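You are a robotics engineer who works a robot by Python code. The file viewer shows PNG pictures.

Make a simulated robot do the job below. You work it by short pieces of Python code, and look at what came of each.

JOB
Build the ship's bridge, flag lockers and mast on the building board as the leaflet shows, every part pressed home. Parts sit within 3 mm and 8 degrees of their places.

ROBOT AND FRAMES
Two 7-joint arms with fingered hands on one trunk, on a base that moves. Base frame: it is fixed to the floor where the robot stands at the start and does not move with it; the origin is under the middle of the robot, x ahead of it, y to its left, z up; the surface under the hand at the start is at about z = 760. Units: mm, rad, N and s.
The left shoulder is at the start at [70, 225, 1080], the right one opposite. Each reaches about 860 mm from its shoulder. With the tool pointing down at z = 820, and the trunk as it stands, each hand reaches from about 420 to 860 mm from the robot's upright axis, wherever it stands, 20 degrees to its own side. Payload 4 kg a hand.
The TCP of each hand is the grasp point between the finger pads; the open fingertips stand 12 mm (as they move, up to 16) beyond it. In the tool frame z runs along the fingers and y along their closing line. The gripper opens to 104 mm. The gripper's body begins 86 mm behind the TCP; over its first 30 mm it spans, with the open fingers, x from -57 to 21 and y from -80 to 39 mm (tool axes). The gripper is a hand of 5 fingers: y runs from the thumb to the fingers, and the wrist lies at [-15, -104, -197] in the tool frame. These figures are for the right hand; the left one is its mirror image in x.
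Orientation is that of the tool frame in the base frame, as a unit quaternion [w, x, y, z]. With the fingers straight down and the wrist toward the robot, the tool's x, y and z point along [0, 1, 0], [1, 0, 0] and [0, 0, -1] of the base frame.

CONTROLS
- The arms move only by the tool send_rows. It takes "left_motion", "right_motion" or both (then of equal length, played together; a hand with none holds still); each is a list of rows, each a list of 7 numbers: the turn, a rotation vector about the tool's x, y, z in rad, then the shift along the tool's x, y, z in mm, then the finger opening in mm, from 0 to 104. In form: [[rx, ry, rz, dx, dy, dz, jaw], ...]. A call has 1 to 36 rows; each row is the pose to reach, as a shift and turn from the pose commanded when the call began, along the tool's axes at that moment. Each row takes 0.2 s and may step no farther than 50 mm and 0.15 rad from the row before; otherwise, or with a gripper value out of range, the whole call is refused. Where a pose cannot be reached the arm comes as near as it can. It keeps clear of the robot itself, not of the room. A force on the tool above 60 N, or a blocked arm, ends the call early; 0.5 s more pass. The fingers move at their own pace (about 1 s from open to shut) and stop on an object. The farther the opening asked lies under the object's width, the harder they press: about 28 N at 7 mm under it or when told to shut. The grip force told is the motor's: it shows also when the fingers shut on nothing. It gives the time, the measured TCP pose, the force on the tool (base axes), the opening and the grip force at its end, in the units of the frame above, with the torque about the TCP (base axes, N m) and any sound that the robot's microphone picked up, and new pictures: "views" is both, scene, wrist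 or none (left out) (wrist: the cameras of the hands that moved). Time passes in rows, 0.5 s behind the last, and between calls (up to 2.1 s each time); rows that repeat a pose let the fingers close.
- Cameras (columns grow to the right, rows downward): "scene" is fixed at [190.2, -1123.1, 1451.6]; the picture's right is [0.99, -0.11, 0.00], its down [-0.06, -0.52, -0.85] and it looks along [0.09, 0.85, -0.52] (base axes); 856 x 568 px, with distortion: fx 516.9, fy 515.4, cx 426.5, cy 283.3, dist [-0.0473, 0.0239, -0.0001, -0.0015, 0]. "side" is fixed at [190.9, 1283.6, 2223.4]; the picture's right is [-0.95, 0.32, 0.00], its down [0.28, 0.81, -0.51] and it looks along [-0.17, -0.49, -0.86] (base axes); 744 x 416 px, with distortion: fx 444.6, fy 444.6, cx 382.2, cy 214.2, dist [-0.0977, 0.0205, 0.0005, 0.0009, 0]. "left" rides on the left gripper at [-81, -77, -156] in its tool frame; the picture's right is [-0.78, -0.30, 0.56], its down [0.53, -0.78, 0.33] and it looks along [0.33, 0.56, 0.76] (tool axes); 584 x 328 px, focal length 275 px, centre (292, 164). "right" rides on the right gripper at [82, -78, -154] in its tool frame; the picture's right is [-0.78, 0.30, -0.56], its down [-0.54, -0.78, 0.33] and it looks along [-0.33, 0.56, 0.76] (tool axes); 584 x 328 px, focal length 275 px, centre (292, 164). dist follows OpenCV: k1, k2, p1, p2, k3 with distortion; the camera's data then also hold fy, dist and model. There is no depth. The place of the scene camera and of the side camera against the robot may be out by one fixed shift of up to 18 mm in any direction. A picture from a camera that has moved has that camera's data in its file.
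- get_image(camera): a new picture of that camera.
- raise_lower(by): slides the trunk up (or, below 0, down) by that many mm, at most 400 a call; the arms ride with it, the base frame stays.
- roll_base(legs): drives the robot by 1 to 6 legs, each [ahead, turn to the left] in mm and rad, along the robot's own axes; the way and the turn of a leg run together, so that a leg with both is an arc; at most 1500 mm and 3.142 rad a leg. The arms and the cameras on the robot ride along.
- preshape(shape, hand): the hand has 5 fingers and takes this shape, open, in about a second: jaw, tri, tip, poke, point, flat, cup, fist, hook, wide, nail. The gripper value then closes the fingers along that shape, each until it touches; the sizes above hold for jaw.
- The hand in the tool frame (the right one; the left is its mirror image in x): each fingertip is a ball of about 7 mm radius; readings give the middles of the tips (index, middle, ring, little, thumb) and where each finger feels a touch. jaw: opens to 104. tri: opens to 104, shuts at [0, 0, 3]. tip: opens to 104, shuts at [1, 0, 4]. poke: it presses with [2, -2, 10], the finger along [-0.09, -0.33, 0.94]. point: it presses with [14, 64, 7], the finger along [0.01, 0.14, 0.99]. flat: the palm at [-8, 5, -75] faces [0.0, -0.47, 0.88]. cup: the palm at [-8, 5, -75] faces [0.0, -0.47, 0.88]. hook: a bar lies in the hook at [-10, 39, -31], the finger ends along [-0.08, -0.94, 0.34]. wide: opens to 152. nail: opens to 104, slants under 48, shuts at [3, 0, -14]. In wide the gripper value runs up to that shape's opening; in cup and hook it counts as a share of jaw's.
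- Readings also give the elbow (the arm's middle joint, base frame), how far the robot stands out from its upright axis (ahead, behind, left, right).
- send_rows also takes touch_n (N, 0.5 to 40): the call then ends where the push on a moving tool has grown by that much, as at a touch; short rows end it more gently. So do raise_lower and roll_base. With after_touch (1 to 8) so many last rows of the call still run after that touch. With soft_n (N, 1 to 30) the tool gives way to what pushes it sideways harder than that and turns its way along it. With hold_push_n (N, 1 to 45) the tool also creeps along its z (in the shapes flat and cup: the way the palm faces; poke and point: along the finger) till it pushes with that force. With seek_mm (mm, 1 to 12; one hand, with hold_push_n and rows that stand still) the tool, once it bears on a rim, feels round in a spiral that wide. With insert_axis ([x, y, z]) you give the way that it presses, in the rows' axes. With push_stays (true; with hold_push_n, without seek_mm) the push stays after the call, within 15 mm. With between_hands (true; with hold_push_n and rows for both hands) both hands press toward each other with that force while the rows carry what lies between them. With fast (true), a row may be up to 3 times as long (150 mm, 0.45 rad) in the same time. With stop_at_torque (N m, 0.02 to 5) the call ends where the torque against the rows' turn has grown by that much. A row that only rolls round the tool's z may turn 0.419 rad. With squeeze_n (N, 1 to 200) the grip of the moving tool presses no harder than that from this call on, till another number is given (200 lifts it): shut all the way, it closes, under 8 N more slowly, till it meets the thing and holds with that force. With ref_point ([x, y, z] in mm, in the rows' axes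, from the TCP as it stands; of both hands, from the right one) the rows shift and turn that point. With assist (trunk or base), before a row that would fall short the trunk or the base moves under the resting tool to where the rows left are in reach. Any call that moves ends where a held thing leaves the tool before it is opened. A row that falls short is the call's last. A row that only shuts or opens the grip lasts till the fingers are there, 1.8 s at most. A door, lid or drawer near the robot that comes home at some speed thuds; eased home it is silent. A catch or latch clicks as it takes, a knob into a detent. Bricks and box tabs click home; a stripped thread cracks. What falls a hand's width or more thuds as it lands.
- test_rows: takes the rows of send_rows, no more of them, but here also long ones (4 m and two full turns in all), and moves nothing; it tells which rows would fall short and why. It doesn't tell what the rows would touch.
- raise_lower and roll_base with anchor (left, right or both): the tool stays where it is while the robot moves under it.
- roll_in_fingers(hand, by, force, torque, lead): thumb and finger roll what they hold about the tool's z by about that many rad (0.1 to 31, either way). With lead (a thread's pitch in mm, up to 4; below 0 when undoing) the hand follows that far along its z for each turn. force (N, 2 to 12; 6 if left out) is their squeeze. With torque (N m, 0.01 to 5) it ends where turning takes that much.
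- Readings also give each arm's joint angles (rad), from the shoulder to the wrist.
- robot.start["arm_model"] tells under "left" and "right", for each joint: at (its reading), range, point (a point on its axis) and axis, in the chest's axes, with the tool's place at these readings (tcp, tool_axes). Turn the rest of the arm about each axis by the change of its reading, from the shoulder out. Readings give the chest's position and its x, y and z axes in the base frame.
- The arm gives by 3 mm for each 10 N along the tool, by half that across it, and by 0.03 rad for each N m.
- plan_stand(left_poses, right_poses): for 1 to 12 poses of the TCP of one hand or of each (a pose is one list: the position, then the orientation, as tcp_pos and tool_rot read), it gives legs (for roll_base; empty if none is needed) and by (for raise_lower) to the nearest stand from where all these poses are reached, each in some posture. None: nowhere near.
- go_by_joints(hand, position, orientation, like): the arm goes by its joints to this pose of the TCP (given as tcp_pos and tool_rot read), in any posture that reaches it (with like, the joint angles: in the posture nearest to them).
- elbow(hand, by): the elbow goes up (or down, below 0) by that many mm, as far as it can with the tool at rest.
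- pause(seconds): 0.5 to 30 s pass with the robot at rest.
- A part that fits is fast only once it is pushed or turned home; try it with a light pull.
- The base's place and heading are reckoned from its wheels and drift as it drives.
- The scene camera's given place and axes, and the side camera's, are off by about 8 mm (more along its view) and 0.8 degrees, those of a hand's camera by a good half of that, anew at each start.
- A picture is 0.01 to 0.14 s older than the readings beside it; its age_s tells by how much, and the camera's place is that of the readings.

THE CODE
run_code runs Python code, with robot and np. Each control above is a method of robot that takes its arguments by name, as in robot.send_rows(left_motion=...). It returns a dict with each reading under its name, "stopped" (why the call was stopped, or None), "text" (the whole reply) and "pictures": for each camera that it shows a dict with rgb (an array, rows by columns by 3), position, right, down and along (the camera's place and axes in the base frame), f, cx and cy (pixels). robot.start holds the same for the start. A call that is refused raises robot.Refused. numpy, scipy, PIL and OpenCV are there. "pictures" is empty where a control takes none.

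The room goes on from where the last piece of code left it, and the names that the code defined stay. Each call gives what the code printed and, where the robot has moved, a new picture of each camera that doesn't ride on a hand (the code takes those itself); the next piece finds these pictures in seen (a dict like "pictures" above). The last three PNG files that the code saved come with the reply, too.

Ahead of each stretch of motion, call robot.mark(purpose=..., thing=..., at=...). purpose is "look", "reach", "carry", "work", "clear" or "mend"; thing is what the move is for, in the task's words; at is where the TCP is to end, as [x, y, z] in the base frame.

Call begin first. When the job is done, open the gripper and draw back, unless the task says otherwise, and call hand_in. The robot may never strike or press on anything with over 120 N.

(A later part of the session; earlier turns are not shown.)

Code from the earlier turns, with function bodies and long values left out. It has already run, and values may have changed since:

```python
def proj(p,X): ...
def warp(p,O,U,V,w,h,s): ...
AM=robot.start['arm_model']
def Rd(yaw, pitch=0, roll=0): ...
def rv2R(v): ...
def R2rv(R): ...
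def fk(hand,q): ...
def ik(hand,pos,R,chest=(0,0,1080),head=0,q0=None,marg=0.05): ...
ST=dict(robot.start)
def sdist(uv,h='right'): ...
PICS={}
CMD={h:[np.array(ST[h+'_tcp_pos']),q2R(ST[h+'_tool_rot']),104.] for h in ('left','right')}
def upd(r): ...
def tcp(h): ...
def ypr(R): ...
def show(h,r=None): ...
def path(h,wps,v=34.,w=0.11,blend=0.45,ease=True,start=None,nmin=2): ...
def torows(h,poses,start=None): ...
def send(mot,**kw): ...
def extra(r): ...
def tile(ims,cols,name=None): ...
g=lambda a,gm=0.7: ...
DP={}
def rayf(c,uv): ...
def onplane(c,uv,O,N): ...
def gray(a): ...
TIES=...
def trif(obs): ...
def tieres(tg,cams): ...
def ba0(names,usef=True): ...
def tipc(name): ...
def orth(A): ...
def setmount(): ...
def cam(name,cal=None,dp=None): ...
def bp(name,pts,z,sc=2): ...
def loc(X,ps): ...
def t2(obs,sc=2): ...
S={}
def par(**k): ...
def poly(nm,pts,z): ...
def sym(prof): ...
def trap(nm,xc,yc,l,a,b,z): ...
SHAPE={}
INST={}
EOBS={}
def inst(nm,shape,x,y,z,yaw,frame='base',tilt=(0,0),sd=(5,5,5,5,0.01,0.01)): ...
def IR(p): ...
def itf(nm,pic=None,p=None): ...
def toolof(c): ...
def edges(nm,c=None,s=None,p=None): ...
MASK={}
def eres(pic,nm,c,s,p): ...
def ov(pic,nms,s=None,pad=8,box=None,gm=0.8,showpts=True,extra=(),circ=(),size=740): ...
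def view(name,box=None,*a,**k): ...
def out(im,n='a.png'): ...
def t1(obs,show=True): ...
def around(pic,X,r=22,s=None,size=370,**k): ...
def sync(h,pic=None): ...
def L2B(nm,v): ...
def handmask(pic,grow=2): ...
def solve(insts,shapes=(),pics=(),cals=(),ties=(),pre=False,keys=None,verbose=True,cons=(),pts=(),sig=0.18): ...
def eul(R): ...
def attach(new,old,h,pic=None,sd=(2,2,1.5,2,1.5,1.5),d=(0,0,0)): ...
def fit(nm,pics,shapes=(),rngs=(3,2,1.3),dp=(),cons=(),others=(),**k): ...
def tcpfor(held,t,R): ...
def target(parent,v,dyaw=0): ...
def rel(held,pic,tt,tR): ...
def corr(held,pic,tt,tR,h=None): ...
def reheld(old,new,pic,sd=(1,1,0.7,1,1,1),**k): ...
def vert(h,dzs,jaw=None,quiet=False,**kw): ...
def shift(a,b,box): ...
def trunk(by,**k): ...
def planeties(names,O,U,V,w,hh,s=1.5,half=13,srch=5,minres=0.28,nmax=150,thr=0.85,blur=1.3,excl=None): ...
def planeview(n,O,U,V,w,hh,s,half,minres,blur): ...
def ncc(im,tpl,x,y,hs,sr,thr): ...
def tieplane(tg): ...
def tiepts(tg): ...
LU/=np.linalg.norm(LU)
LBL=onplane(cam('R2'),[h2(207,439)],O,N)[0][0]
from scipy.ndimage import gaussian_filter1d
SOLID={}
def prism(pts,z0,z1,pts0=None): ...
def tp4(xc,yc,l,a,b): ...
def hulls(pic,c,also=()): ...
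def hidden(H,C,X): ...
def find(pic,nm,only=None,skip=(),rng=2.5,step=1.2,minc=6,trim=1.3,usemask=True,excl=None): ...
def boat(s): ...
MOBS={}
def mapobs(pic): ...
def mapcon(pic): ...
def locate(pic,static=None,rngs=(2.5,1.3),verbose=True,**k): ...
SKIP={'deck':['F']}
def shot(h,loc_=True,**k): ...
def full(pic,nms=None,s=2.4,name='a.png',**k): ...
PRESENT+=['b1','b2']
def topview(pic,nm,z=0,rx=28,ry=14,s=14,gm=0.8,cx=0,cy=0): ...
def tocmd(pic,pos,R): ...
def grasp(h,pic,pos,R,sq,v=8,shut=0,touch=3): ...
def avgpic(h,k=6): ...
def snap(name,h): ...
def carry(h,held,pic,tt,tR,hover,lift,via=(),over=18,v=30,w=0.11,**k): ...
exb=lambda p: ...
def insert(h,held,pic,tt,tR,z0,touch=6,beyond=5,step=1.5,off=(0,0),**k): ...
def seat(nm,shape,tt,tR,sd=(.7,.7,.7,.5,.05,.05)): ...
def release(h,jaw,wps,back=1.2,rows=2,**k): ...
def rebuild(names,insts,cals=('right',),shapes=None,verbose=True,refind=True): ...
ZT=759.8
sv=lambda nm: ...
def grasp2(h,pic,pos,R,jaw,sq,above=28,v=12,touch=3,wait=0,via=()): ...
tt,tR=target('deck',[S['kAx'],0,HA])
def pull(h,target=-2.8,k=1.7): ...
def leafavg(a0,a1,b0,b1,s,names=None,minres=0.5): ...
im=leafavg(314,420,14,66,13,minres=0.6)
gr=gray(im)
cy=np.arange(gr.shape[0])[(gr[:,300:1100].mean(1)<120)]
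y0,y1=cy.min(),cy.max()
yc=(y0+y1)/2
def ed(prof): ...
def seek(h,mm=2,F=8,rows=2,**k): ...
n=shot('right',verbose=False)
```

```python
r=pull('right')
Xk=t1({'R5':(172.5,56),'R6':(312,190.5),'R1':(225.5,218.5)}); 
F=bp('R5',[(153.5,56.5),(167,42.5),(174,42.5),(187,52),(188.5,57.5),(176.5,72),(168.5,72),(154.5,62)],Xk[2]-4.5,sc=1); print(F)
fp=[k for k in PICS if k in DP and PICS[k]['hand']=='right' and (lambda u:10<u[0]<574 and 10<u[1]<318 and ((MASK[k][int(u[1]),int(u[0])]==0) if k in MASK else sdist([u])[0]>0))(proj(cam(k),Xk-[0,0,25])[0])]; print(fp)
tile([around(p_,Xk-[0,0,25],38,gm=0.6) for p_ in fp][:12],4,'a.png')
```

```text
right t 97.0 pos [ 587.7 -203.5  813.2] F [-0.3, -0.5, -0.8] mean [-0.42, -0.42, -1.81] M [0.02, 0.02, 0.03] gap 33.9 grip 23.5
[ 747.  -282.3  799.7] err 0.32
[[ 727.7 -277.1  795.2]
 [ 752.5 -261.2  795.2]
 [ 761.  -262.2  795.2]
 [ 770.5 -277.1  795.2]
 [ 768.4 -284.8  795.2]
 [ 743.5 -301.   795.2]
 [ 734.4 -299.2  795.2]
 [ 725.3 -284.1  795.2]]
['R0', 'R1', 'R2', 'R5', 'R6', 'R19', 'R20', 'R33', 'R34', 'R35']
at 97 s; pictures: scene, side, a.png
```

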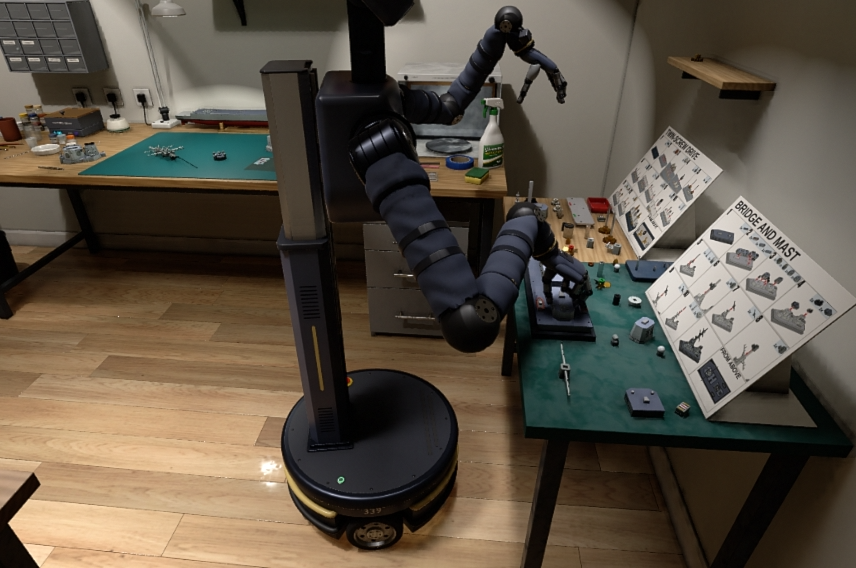

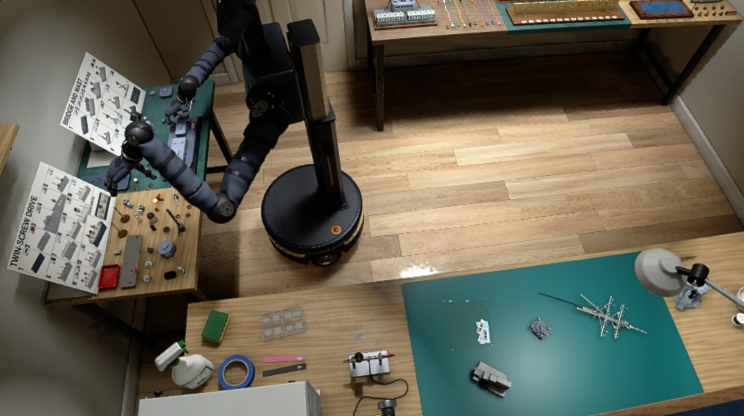

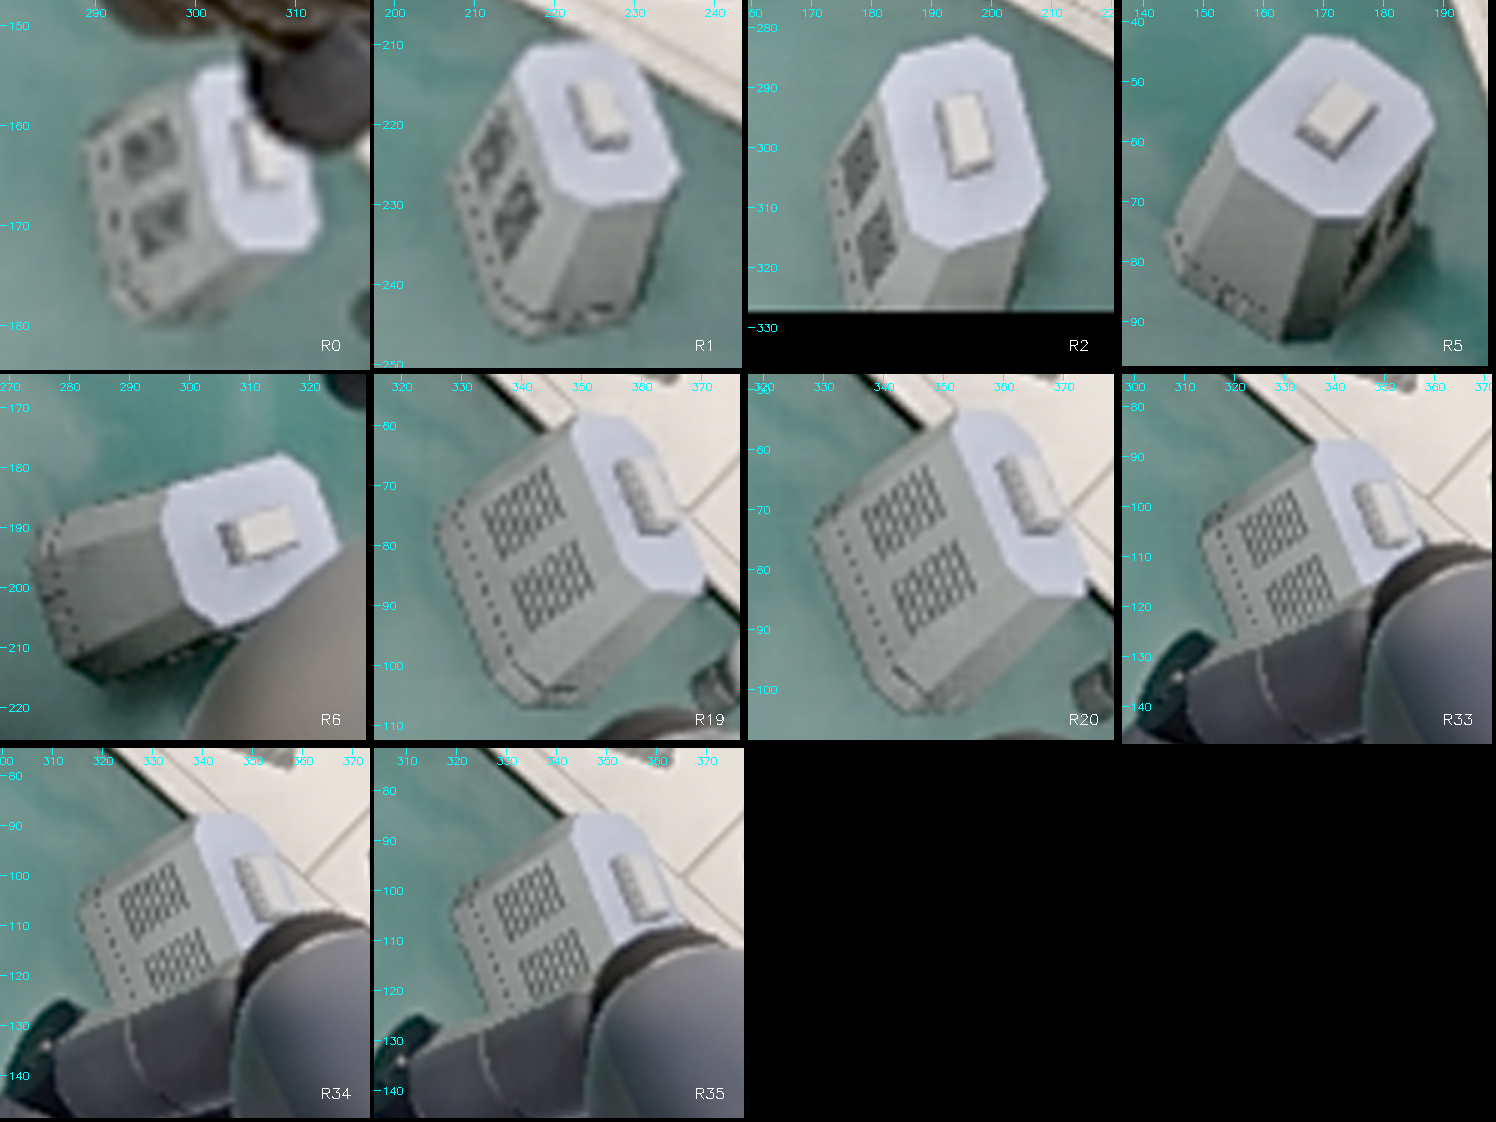

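```python
def octa(L,W,cl,cw=None,x=0):
    cw=cl if cw is None else cw
    return [(x-L/2,W/2-cw),(x-L/2+cl,W/2),(x+L/2-cl,W/2),(x+L/2,W/2-cw),(x+L/2,-W/2+cw),(x+L/2-cl,-W/2),(x-L/2+cl,-W/2),(x-L/2,-W/2+cw)]
par(uL=40,uW=28,ucl=6,ucw=6,uBL=48,uBW=36,uBx=0,uBc=7,uH=(36,1),kVl=16,kVw=8.5,kVh=4.5,kVx=0)
def funnel(s):
    T=octa(s['uL'],s['uW'],s['ucl'],s['ucw']); B=octa(s['uBL'],s['uBW'],s['uBc'],x=s['uBx'])
    return {**poly('t',T,0),**trap('V',s['kVx'],0,s['kVl'],s['kVw'],s['kVw'],s['kVh']),**poly('f',B,-s['uH']),
      **{f's{i}':(np.r_[T[i],0],np.r_[B[i],-s['uH']+6]) for i in range(8)}}
SHAPE['fun']=funnel
SOLID['fun']=lambda s:[np.r_[prism(octa(s['uL'],s['uW'],s['ucl'],s['ucw']),-s['uH'],0,octa(s['uBL'],s['uBW'],s['uBc'],x=s['uBx'])),[(x,y,-s['uH']+6) for x,y in octa(s['uBL'],s['uBW'],s['uBc'],x=s['uBx'])]]]
m=F.mean(0); inst('fun0','fun',m[0],m[1],795.5,32.8)
fp=['R1','R2','R5','R6','R19','R20','R33','R35','R31','R32','R29']
fit('fun0',fp,['uL','uW','ucl','ucw','kVl','kVw','kVh','kVx'],only=['t','V'])
FS=['uL','uW','ucl','ucw','kVl','kVw','kVh','kVx','uBL','uBW','uBx','uBc','uH']
fit('fun0',fp,FS,cons=[lambda s,ps,c:(ps['fun0'][2]-s['uH']-ZT)/0.3])
tile([ov(p_,['fun0'],size=370,pad=4,gm=0.6,showpts=False) for p_ in ['R1','R5','R6','R19','R20','R33','R31','R29']],4,'a.png')
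```

```text
i fun0 [746.79, -282.89, 797.47, 33.34, -0.0, 0.0] sd [0.04, 0.03, 0.04, 0.18, 0.01, 0.01]
uL=42.3(0.1) uW=28.2(0.1) ucl=6.0(0.1) ucw=6.2(0.1) kVl=13.6(0.2) kVw=8.8(0.1) kVh=-0.2(0.1) kVx=2.9(0.1) 
rms {'R1:fun0': 0.11, 'R2:fun0': 0.09, 'R5:fun0': 0.07, 'R6:fun0': 0.2, 'R19:fun0': 0.09, 'R20:fun0': 0.13, 'R33:fun0': 0.15, 'R35:fun0': 0.09, 'R29:fun0': 0.14}
i fun0 [746.9, -282.87, 797.4, 33.24, -0.0, 0.0] sd [0.03, 0.02, 0.03, 0.06, 0.01, 0.01]
uL=42.2(0.1) uW=28.3(0.1) ucl=6.4(0.1) ucw=6.3(0.1) kVl=12.5(0.2) kVw=8.7(0.1) kVh=-0.1(0.1) kVx=3.1(0.1) uBL=48.7(0.1) uBW=35.0(0.1) uBx=-1.8(0.1) uBc=7.3(0.1) uH=37.4(0.1) 
rms {'R1:fun0': 0.13, 'R2:fun0': 0.13, 'R5:fun0': 0.14, 'R6:fun0': 0.2, 'R19:fun0': 0.13, 'R20:fun0': 0.14, 'R33:fun0': 0.13, 'R35:fun0': 0.13, 'R31:fun0': 0.23, 'R29:fun0': 0.17}
at 97 s; pictures: a.png
```

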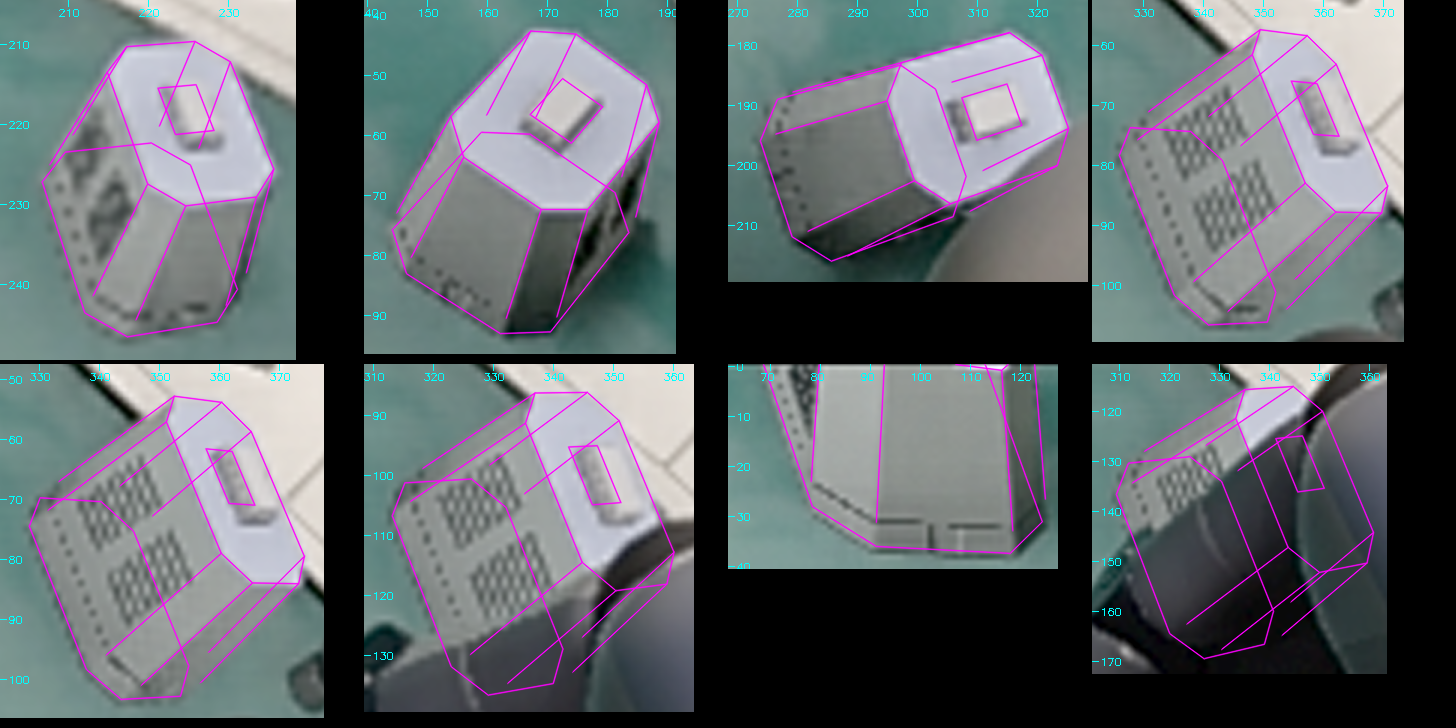

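```python
# put the model's x toward the bow
p_=INST['fun0']['p']; inst('fun0','fun',p_[0],p_[1],p_[2],p_[3]+180); par(uBx=(1.8,1),kVl=(15.5,1),kVw=(8,1),kVh=(4.3,.4),kVx=(0,.3))
fit('fun0',fp,FS,rngs=(1.3,1.2),cons=[lambda s,ps,c:(ps['fun0'][2]-s['uH']-ZT)/0.3])
tile([ov(p_,['fun0'],size=370,pad=4,gm=0.6,showpts=False) for p_ in ['R2','R5','R6','R19']],4,'a.png')
def chest(): return np.array(ST['chest position'])
def ikq(h,pos,R,q0=None,dz=0):
    q,e=ik(h,pos,R,chest()+[0,0,dz],q0=ST[h+'_joint angles'] if q0 is None else q0); lo,hi=np.array(AM[h]['range']).T
    return q,e,np.minimum(q-lo,hi-q).min(),fk(h,q)[2][3]+chest()+[0,0,dz]
def chain(h,poses,dz=0,q0=None):
    q=q0; prev=None
    for pos,R in poses:
        if prev is not None:
            for s in np.linspace(0,1,7)[1:-1]: q=ikq(h,prev[0]+(np.array(pos)-prev[0])*s,prev[1]@rv2R(R2rv(prev[1].T@R)*s),q,dz)[0]
        q,e,m,el=ikq(h,pos,R,q,dz); prev=(np.array(pos,float),R); print('  ',np.round(pos),ypr(R),'err %.0f margin %.2f'%(e,m),np.round(q,2).tolist(),'elbow',np.round(el))
fpos=[746,-284,785]; tpos=[591,-188,842]
for ro in (0,12,20):
    print('roll',ro); chain('right',[(tcp('right')),(fpos,Rd(60)),(fpos,Rd(123,0,-ro)),(tpos,Rd(-11,0,-ro))]); 
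print('ends'); chain('right',[(tcp('right')),(fpos,Rd(33)),(tpos,Rd(-101))])
print(Rd(123,0,-12)@[-15,-104,-197])
```

```text
i fun0 [746.88, -282.86, 797.4, 213.21, 0.0, -0.0] sd [0.03, 0.02, 0.03, 0.06, 0.01, 0.01]
uL=42.2(0.1) uW=28.3(0.1) ucl=6.4(0.1) ucw=6.3(0.1) kVl=13.9(0.1) kVw=7.1(0.1) kVh=4.5(0.1) kVx=0.3(0.1) uBL=49.0(0.1) uBW=35.0(0.1) uBx=1.9(0.1) uBc=7.3(0.1) uH=37.4(0.1) 
rms {'R1:fun0': 0.19, 'R2:fun0': 0.12, 'R5:fun0': 0.12, 'R6:fun0': 0.18, 'R19:fun0': 0.16, 'R20:fun0': 0.14, 'R33:fun0': 0.11, 'R35:fun0': 0.15, 'R31:fun0': 0.23, 'R29:fun0': 0.17}
roll 0
   [ 588. -204.  813.] [-11.1  -0.1   0.4] err 0 margin 0.25 [0.54, 0.88, -0.95, 2.26, 0.34, -1.55, 1.27] elbow [ 335. -470.  970.]
   [ 746 -284  785] [60. -0.  0.] err 0 margin 0.92 [0.87, 0.78, -0.9, 1.21, 1.58, -1.08, -0.91] elbow [ 404. -448. 1006.]
   [ 746 -284  785] [123.  -0.   0.] err 3 margin 0.09 [1.28, 0.27, -1.29, 0.13, 1.81, -1.75, -2.32] elbow [ 520. -297. 1066.]
   [ 591 -188  842] [-11.  -0.   0.] err 0 margin 0.23 [0.81, 0.89, -1.16, 2.29, 0.45, -1.61, 1.4] elbow [ 375. -472. 1008.]
roll 12
   [ 588. -204.  813.] [-11.1  -0.1   0.4] err 0 margin 0.25 [0.54, 0.88, -0.95, 2.26, 0.34, -1.55, 1.27] elbow [ 335. -470.  970.]
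   [ 746 -284  785] [60. -0.  0.] err 0 margin 0.92 [0.87, 0.78, -0.9, 1.21, 1.58, -1.08, -0.91] elbow [ 404. -448. 1006.]
   [ 746 -284  785] [123.  -0. -12.] err 0 margin 0.42 [1.14, 0.56, -1.14, 0.66, 1.84, -1.59, -2.21] elbow [ 476. -385. 1041.]
   [ 591 -188  842] [-11.  -0. -12.] err 0 margin 0.19 [0.96, 0.77, -1.33, 2.23, 0.44, -1.82, 1.38] elbow [ 417. -442. 1016.]
roll 20
   [ 588. -204.  813.] [-11.1  -0.1   0.4] err 0 margin 0.25 [0.54, 0.88, -0.95, 2.26, 0.34, -1.55, 1.27] elbow [ 335. -470.  970.]
   [ 746 -284  785] [60. -0.  0.] err 0 margin 0.92 [0.87, 0.78, -0.9, 1.21, 1.58, -1.08, -0.91] elbow [ 404. -448. 1006.]
   [ 746 -284  785] [123.  -0. -20.] err 0 margin 0.49 [1.03, 0.64, -0.99, 0.82, 1.83, -1.52, -2.25] elbow [ 451. -409. 1023.]
   [ 591 -188  842] [-11.  -0. -20.] err 0 margin 0.11 [1.13, 0.7, -1.53, 2.18, 0.51, -1.9, 1.44] elbow [ 450. -422. 1042.]
ends
   [ 588. -204.  813.] [-11.1  -0.1   0.4] err 0 margin 0.25 [0.54, 0.88, -0.95, 2.26, 0.34, -1.55, 1.27] elbow [ 335. -470.  970.]
   [ 746 -284  785] [33. -0.  0.] err 0 margin 1.06 [0.83, 0.88, -0.98, 1.45, 1.23, -0.86, -0.17] elbow [ 381. -471. 1013.]
   [ 591 -188  842] [-101.   -0.    0.] err 20 margin 0.05 [1.45, 0.53, -1.77, 1.76, 1.37, -1.96, 2.95] elbow [ 502. -375. 1116.]
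[  34.6 -101.5  195.8]
at 97 s; pictures: a.png
```

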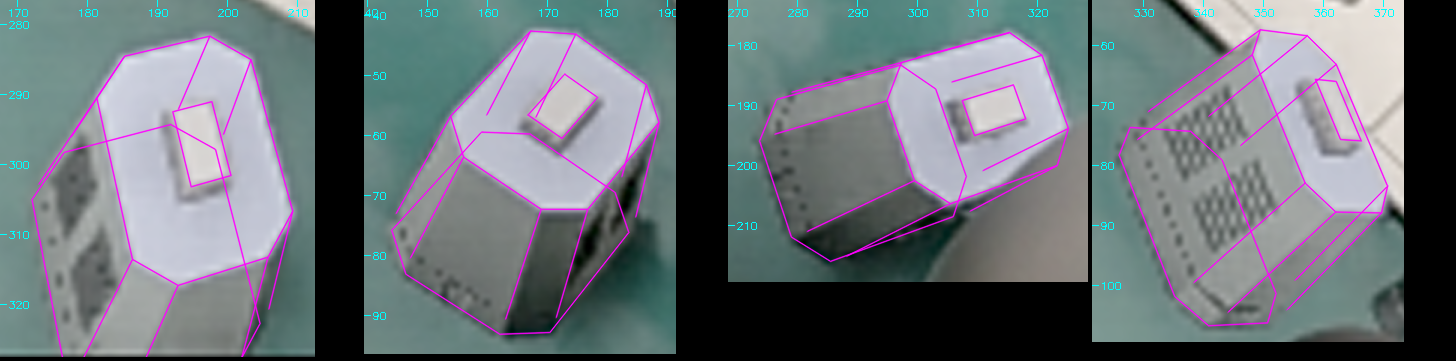

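```python
tt[2]+=0.6; seat('adh','adh',tt,tR); SKIP['deck']=['F','b','P','S','A']; PRESENT.append('fun0')
gp=L2B('fun0',[0.5,0,0]); gp[2]=786; gR=Rd(INST['fun0']['p'][3]-90,0,-11)
sync('right'); 
robot.mark(purpose='clear',thing='aft deckhouse',at=(CMD['right'][0]+[0,0,35]).tolist())
p,R,_=CMD['right']; p=p-[0,0,0.8]
hov=gp-gR[:,2]*40
ps=[(p,R,47)]*2+path('right',[(p+[0,0,48],R,50),(np.r_[(p[:2]+hov[:2])/2,872],Rd(50,0,-4),50),(hov+[0,0,28],gR,47),(hov,gR,47)],start=[p,R,47],v=32,w=0.125)
print(len(ps)); print(robot.test_rows(right_motion=torows('right',ps))['text'][:200])
robot.mark(purpose='reach',thing='funnel',at=gp.tolist())
r=send({'right':ps}); show('right'); extra(r)
n=shot('right'); full(n)
```

```text
25
every row is in reach
right fingertips at the last pose, as now bent (base frame): [[721.0, -271.0, 821.0], [735.0, -262.0, 824.0], [754.0, -286.0, 895.0], [763.0, -281.0, 903.0], [756.0, -310.0, 823.
right t 103.1 pos [ 741.8 -288.9  825.6] ypr [123.3   0.2 -10.8] F [0.8, 0.8, -0.1] M [0.01, -0.03, -0.01] gap 48.4 grip 0.1 stopped None
   q [1.112, 0.571, -0.908, 0.757, 1.677, -1.724, -2.11] chest [139.4, -1.0, 1155.3]
  >> right joints allow a turn about the tool's z of: [4.712, -1.047]
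d R36 [-1.12, -0.43, 0.43, 0.28, -0.93, 0.36] sd [0.39, 0.35, 0.25, 0.12, 0.05, 0.09]
rms {'R36:deck': 0.11, 'R36:fdh': 0.11, 'R36:boatS': 0.53, 'R36:adh': 0.26, 'R36:fun0': 0.28}
map 4 0.15
true-cmd [1.89, -2.54, 0.76] [0.15, 0.27, 0.12]
at 103 s; pictures: scene, side, a.png
```

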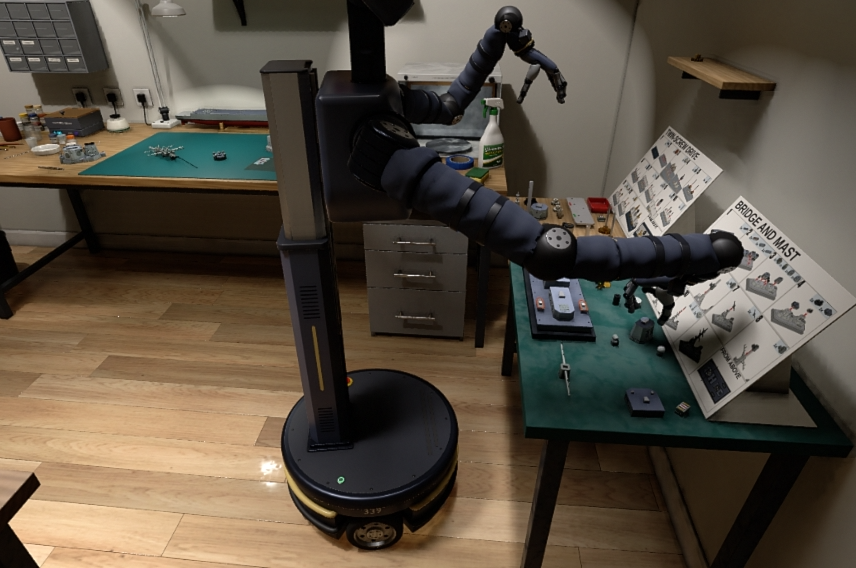

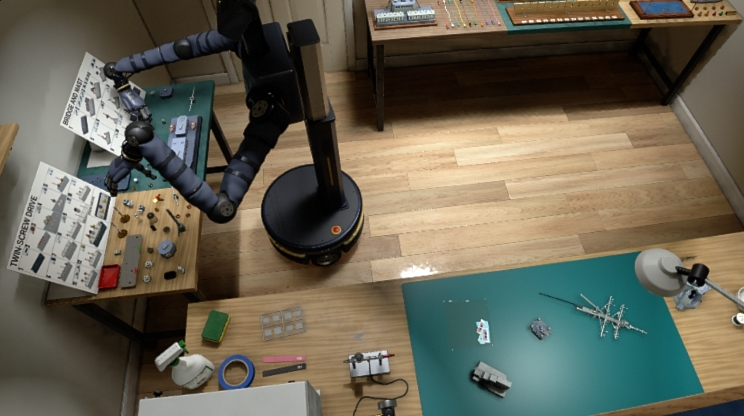

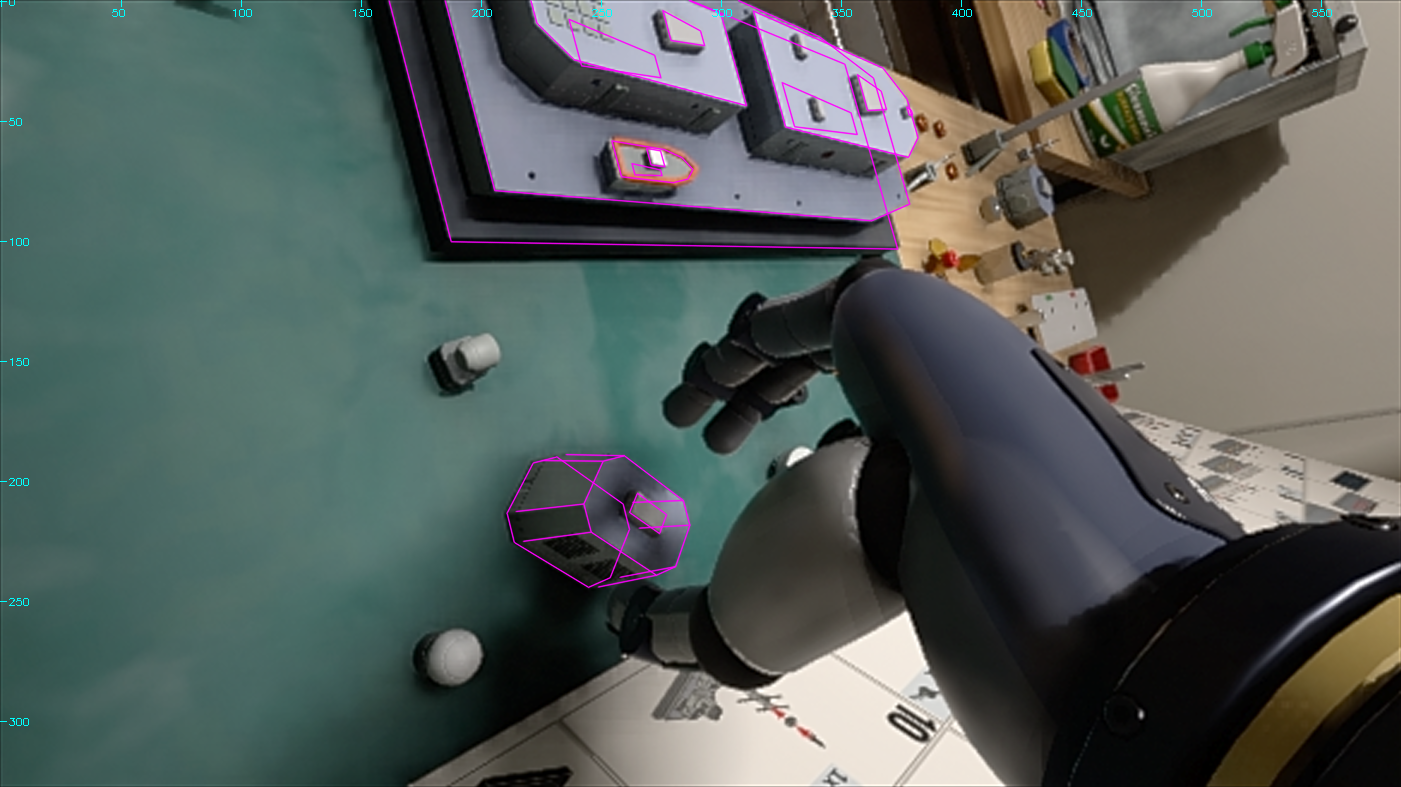

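```python
def refit(pics,insts,shapes=(),rngs=(1.8,1.3),allp=None,cons=()):
    for i,rg in enumerate(rngs):
        for p_ in pics:
            for nm in PICS[p_]['present']:
                if INST[nm]['frame']=='base' and (nm in insts or INST[nm].get('mark',True)): find(p_,nm,rng=rg)
        keys=[k for k in EOBS if INST[k[1]]['frame']=='base' and (k[0] in pics or k[1] in insts)]
        solve(list(insts),shapes,pics=list(pics),keys=keys,cons=[mapcon(p_) for p_ in pics if p_ in MOBS]+list(cons),verbose=i==len(rngs)-1)
refit([n,'R33'],['adh','boatS','boatP','fun0'],FS,cons=[lambda s,ps,c:(ps['fun0'][2]-s['uH']-ZT)/0.3])
for k in ['adh','boatS','boatP','fdh']: print(k,loc(INST[k]['p'][:3],INST['deck']['p']),round(INST[k]['p'][3]-INST['deck']['p'][3],2))
gp=L2B('fun0',[0.5,0,0]); gp[2]=786
grasp2('right',n,gp,gR,47,22,above=20)
PRESENT.remove('fun0')
n=shot('right'); attach('uH','fun0','right',n,sd=(2,2,.6,4,1,1)); fit('uH',[n]); t,R=itf('uH',cam(n)); print(t,eul(R))
out(ov(n,['uH'],pad=25,gm=0.55))
```

```text
i adh [588.61, -205.06, 816.45, 78.86, -0.01, 0.0] sd [0.15, 0.29, 0.22, 0.11, 0.05, 0.05]
i boatS [633.99, -212.45, 804.07, 79.49, 0.01, 0.01] sd [0.05, 0.06, 0.06, 0.21, 0.05, 0.05]
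i boatP [541.65, -194.25, 804.25, 78.76, 0.06, 0.02] sd [0.02, 0.09, 0.18, 0.07, 0.05, 0.05]
i fun0 [746.89, -282.84, 797.4, 213.29, 0.01, 0.0] sd [0.03, 0.02, 0.03, 0.05, 0.01, 0.01]
d R36 [-1.01, -1.78, 1.47, 0.17, -0.94, -0.02] sd [0.42, 0.44, 0.31, 0.13, 0.06, 0.14]
d R33 [-0.15, 0.52, -0.55, 0.48, -0.1, -0.11] sd [0.32, 0.22, 0.21, 0.06, 0.07, 0.05]
uL=42.1(0.1) uW=28.2(0.0) ucl=6.4(0.1) ucw=6.3(0.0) kVl=13.8(0.1) kVw=7.0(0.1) kVh=4.6(0.1) kVx=0.2(0.1) uBL=49.1(0.1) uBW=35.1(0.1) uBx=2.0(0.1) uBc=7.3(0.0) uH=37.4(0.1) 
adh [[-88.8  -1.   23.1]] -0.07
boatS [[-87.4 -46.9  10.7]] 0.56
boatP [[-87.3  47.2  10.9]] -0.16
fdh [[62.   0.  24.1]] -0.09
right t 106.6 pos [ 745.9 -282.8  787. ] ypr [123.4  -0.5 -11. ] F [0.6, 0.2, 0.4] M [-0.03, 0.03, -0.01] gap 26.7 grip 21.8 stopped None
   q [1.086, 0.51, -0.918, 0.654, 1.639, -1.667, -2.187] chest [139.7, -1.1, 1155.3]
  >> right joints allow a turn about the tool's z of: [4.014, -0.873]
tips [[9.3, 19.2, 3.9], [-8.9, 19.2, 3.7], [-24.4, -6.5, -57.6], [-36.2, -8.6, -64.0], [0.1, -21.3, 2.1]] touch [[9.0, 15.6, 4.5], [-9.2, 14.5, 4.0], None, None, [0.6, -16.4, 3.1]]
d R37 [0.2, 0.45, -0.14, 0.22, -0.69, 0.65] sd [0.53, 0.48, 0.64, 0.15, 0.11, 0.19]
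rms {'R37:deck': 0.09, 'R37:fdh': 0.09, 'R37:boatS': 0.11, 'R37:adh': 0.14}
true-cmd [1.99, -2.74, 2.2] [0.3, -0.26, 0.06]
i uH [-0.11, -1.92, 9.85, 91.0, -11.21, 1.13] sd [0.14, 0.1, 0.27, 0.14, 0.13, 0.1]
rms {'R37:uH': 0.19}
[ 746.6 -283.5  797.6] [-145.7   -0.2    1.9]
at 107 s; pictures: scene, side, a.png
```

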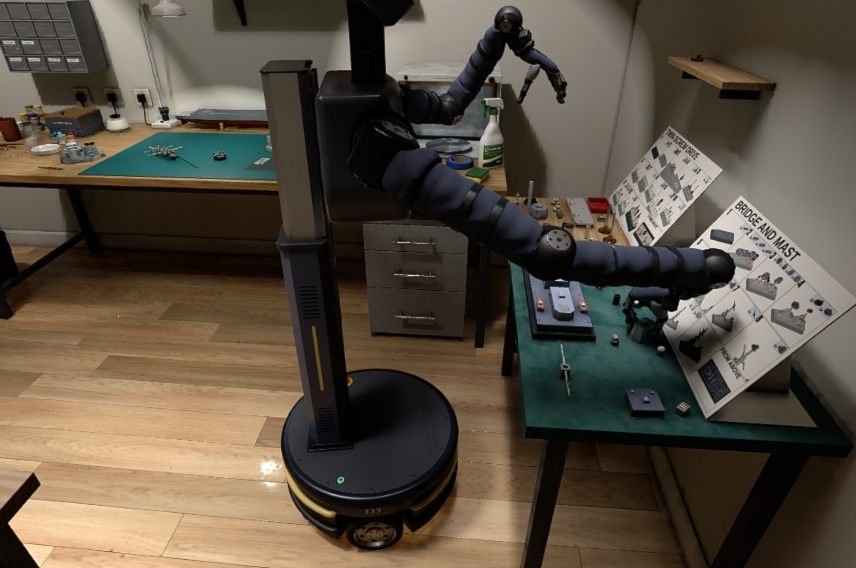

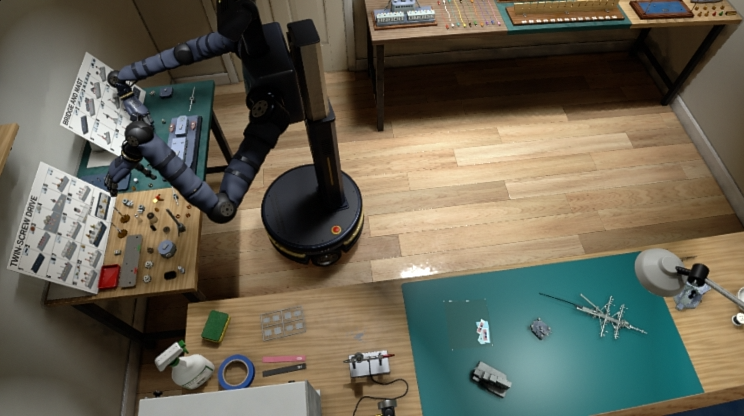

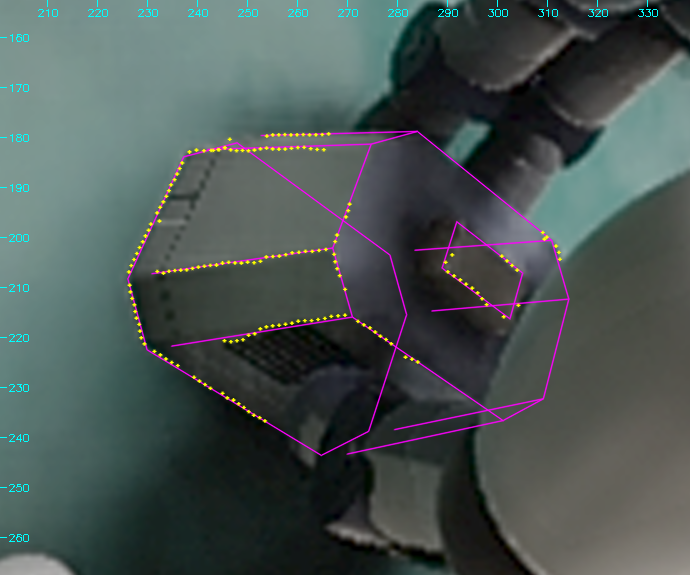

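```python
sync('right',n)
t_,R_=target('deck',[S['kAx'],0,23]); inst('adh','adh',*t_,INST['deck']['p'][3],sd=(.5,.5,.5,.3,.05,.05))
ftar=lambda:target('adh',[S['kUx']-S['uBx'],0,S['uH']])
tt,tR=ftar()
robot.mark(purpose='carry',thing='funnel',at=tcpfor('uH',tt,tR)[0].tolist())
PRESENT.append('uH')
carry('right','uH',n,tt,tR,10,850,over=22,v=28,w=0.12)
n=shot('right'); refit([n,'R36','R37'],['adh'])
reheld('uH','uH2',n,sd=(1,1,.5,2,1.5,1.5)); tt,tR=ftar(); d,e=rel('uH2',n,tt,tR); print(loc(INST['adh']['p'][:3],INST['deck']['p']))
out(ov(n,['uH2','adh'],gm=0.6,size=1200))
```

```text
right t 112.1 pos [ 590.1 -187.9  852.8] ypr [-12.3   1.2 -11.1] F [0.0, 0.1, 0.0] M [-0.01, 0.0, -0.01] gap 23.7 grip 22.3 stopped None
   q [0.627, 0.648, -0.932, 2.251, 0.222, -1.941, 1.103] chest [140.0, -0.5, 1154.9]
  >> right joints allow a turn about the tool's z of: [0.175, -4.538]
tips [[9.3, 19.2, 3.9], [-7.9, 18.9, 3.3], [-25.0, -4.3, -64.9], [-36.7, -4.8, -71.6], [0.5, -20.4, 2.9]] touch [[8.9, 14.8, 4.0], [-8.0, 14.2, 4.1], None, None, [0.9, -15.4, 3.2]]
d R38 [-0.48, 1.79, 1.05, 0.28, -0.18, 0.28] sd [0.33, 0.24, 0.22, 0.07, 0.07, 0.05]
rms {'R38:deck': 0.06, 'R38:fdh': 0.07, 'R38:boatP': 0.1, 'R38:boatS': 0.48, 'R38:adh': 0.17}
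map 73 0.03
true-cmd [-0.57, 2.45, -0.62] [-0.14, -0.21, 0.1]
i adh [587.97, -203.88, 815.49, 78.88, -0.09, 0.02] sd [0.05, 0.05, 0.05, 0.08, 0.04, 0.05]
d R38 [-0.31, 1.51, 1.03, 0.32, -0.09, 0.18] sd [0.33, 0.24, 0.22, 0.07, 0.07, 0.05]
d R36 [-0.89, -1.66, 1.59, 0.14, -0.91, 0.01] sd [0.39, 0.38, 0.27, 0.12, 0.05, 0.09]
d R37 [0.33, -0.27, -0.02, 0.04, -0.57, 0.35] sd [0.53, 0.49, 0.64, 0.16, 0.11, 0.2]
i uH2 [-0.45, -1.58, 9.88, 89.48, -11.21, 0.66] sd [0.13, 0.09, 0.24, 0.15, 0.12, 0.1]
rms {'R38:uH2': 0.18}
part - target (target axes): [2.72, 1.5, 10.09] yaw,pitch,roll [-1.6, -0.02, -0.58]
[[-87.8  -0.1  22.1]]
at 112 s; pictures: scene, side, a.png
```

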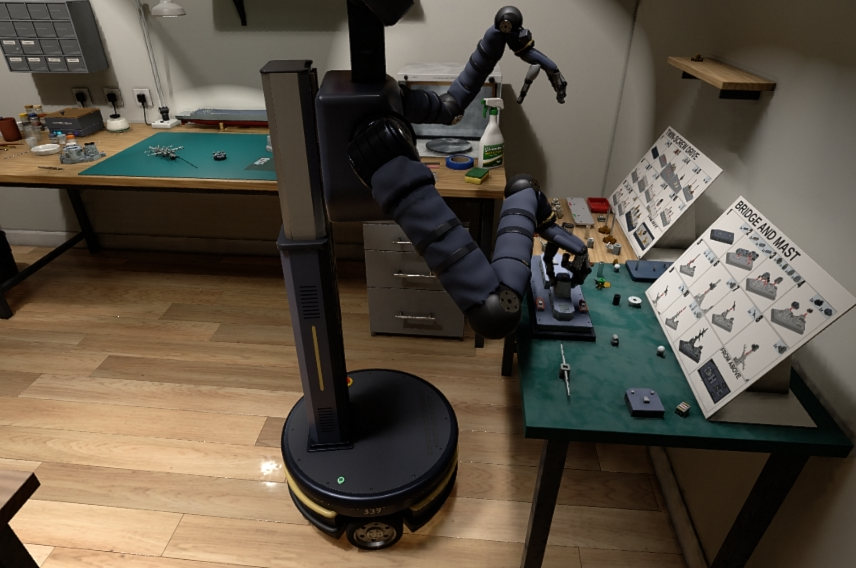

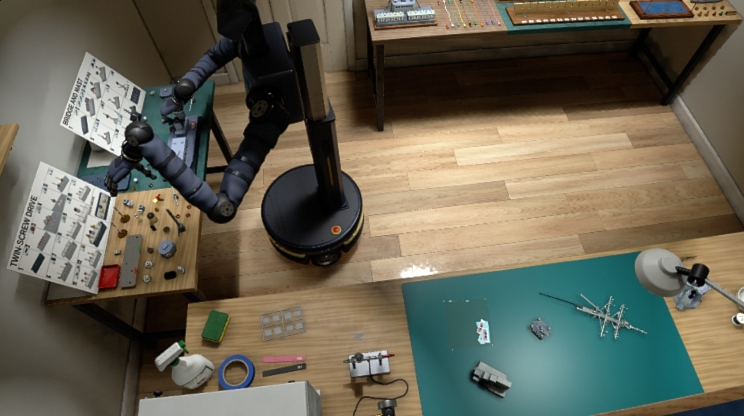

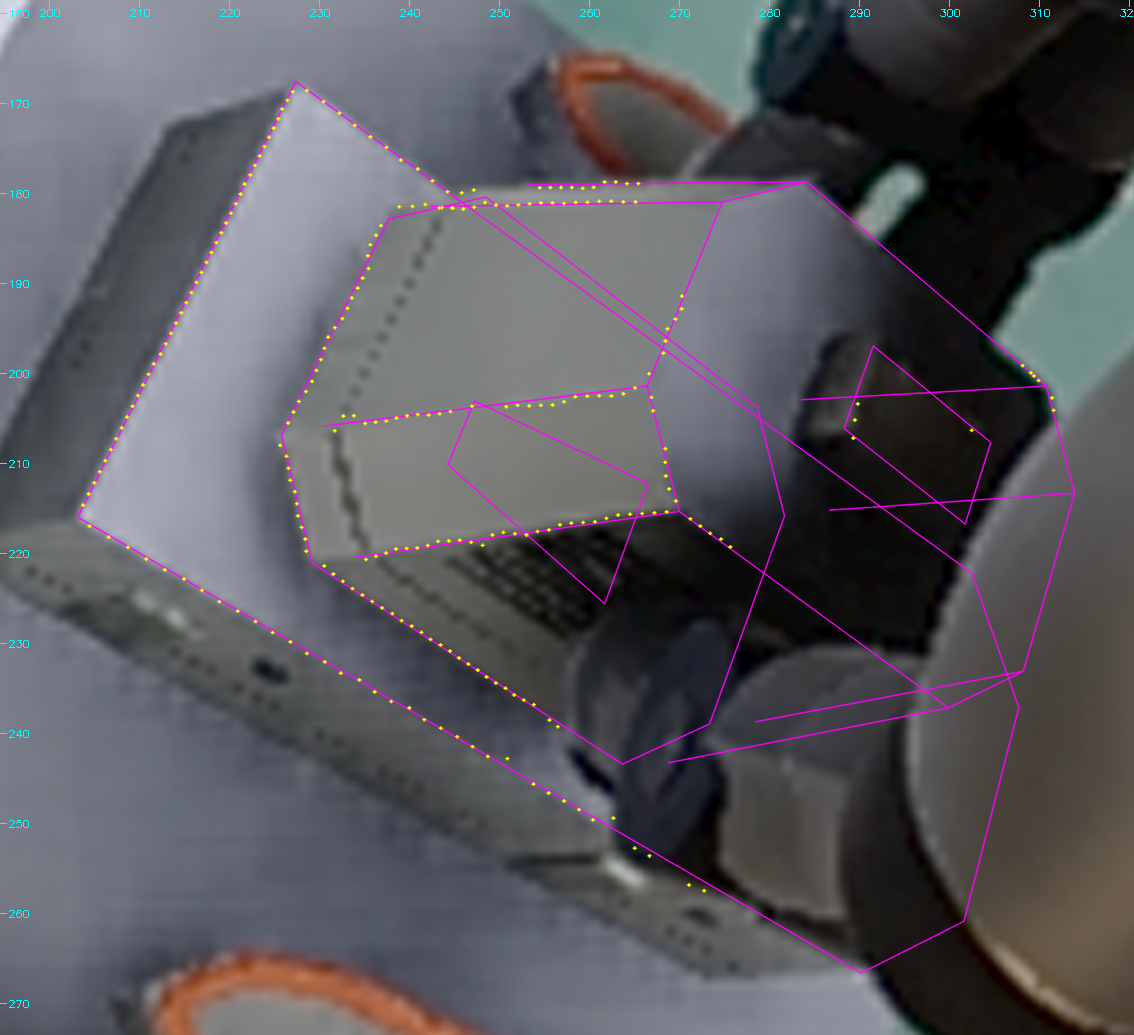

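```python
def place(h,held,pic,tt,tR,z0,d=(0,0),gain=0.9,touch=6,F=8,mm=2,beyond=5,doseek=True,**k):
    r=insert(h,held,pic,tt,tR,z0,touch=touch,beyond=beyond,off=(1-gain)*np.array(d[:2]),**k)
    if 'heard: snap' not in r['text'] and 'snap' not in r['text'] and doseek: r=seek(h,mm,F)
    return r
def check(h,old,new,tt,tR,sd=(1,1,1,2,2,2),**k):
    n=shot(h,verbose=False); reheld(old,new,n,sd=sd,**k); d,e=rel(new,n,tt,tR); return n,d,e
robot.mark(purpose='work',thing='funnel',at=tcpfor('uH2',tt,tR)[0].tolist())
r=place('right','uH2',n,tt,tR,7,d)
n,d,e=check('right','uH2','uH3',tt,tR)
```

```text
STOPPED: stopped in row 9 (right hand): the force on the tool changed by as much as was asked; the commanded pose now lies on the row's line, as far along as the tool got
right t 114.7 pos [ 590.6 -190.8  843.7] ypr [-10.8   0.7 -11.3] F [0.5, -1.4, 1.8] M [-0.03, 0.05, -0.02] gap 23.3 grip 21.9 stopped stopped in row 9 (right hand): the force on the tool changed by as much as was asked; the commanded pose now lies on the row's line, as far along as the tool got
   q [0.623, 0.674, -0.946, 2.241, 0.239, -1.89, 1.098] chest [138.8, -1.0, 1156.0]
  >> right joints allow a turn about the tool's z of: [0.175, -4.363]
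  >> heard: snap
  >> stopped in row 9 (right hand): the force on the tool changed by as much as was asked; the commanded pose now lies on the row's line, as far along as the tool got
by the readings the part is 1.0 above its seat
i uH3 [-0.83, -1.34, 10.77, 89.5, -11.97, 1.44] sd [0.14, 0.09, 0.26, 0.15, 0.12, 0.12]
rms {'R39:uH3': 0.2}
part - target (target axes): [0.71, 0.86, 1.72] yaw,pitch,roll [-0.05, -0.74, 0.79]
at 115 s; pictures: scene, side
```

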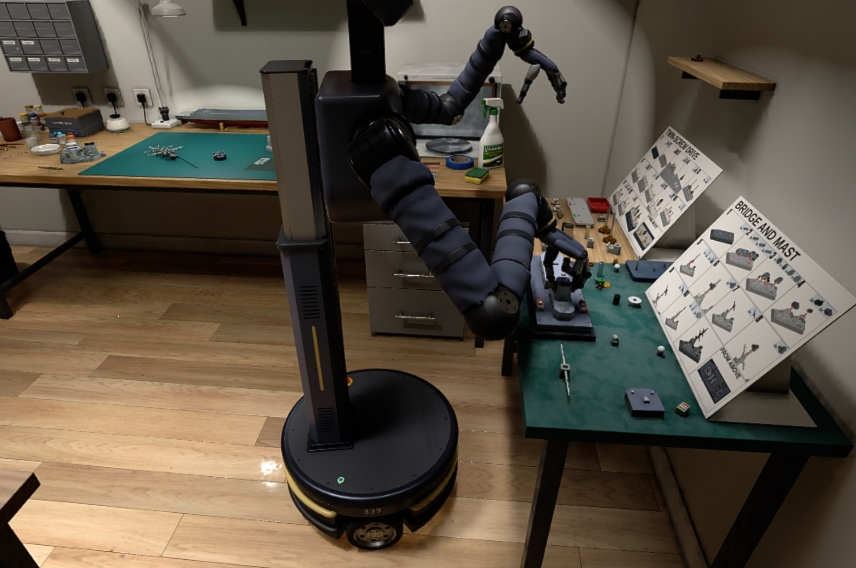

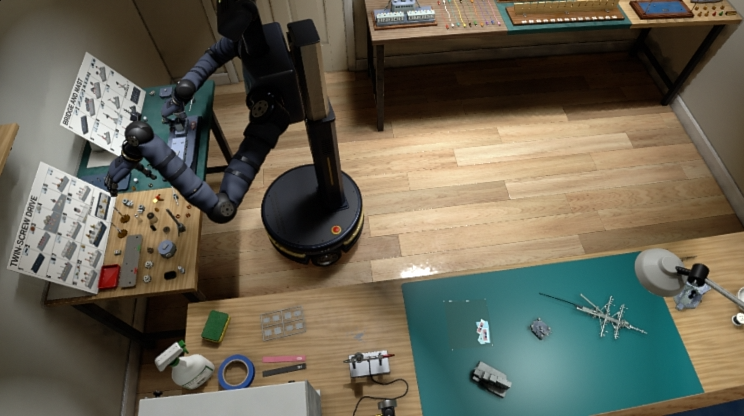

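```python
ZT=759.4
r=pull('right',-3.0)
def seenin(X,hand=None,margin=10):
    o=[]
    for k,p_ in PICS.items():
        if p_['hand'] not in('left','right') or (hand and p_['hand']!=hand) or (k not in DP and p_['hand']=='right'): continue
        c=cam(k); dep=(np.array(X)-c['position'])@c['along']; u=proj(c,X)[0]
        if dep>30 and margin<u[0]<584-margin and margin<u[1]<328-margin and ((MASK[k][int(u[1]),int(u[0])]==0) if k in MASK else sdist([u],p_['hand'])[0]>0): o.append((round(dep),k))
    return [k for _,k in sorted(o)]
Xs=np.array([676.5,-301.5,772]); sp=seenin(Xs); print(sp)
tile([around(p_,Xs,16,gm=0.6) for p_ in sp][:12],4,'a.png')
Xl=np.array([718,-505,768]); lp=seenin(Xl); print(lp)
tile([around(p_,Xl,20,gm=0.6) for p_ in lp][:8],4,'b.png')
```

```text
right t 115.6 pos [ 590.6 -190.9  844.2] F [0.0, 0.3, -3.9] mean [-0.7, 0.07, -3.22] M [0.02, 0.04, -0.01] gap 23.6 grip 22.2
['R37', 'R36', 'R31', 'R5', 'R6', 'R21', 'R1', 'R0']
['R32', 'R5', 'R31']
at 116 s; pictures: scene, side, a.png, b.png
```

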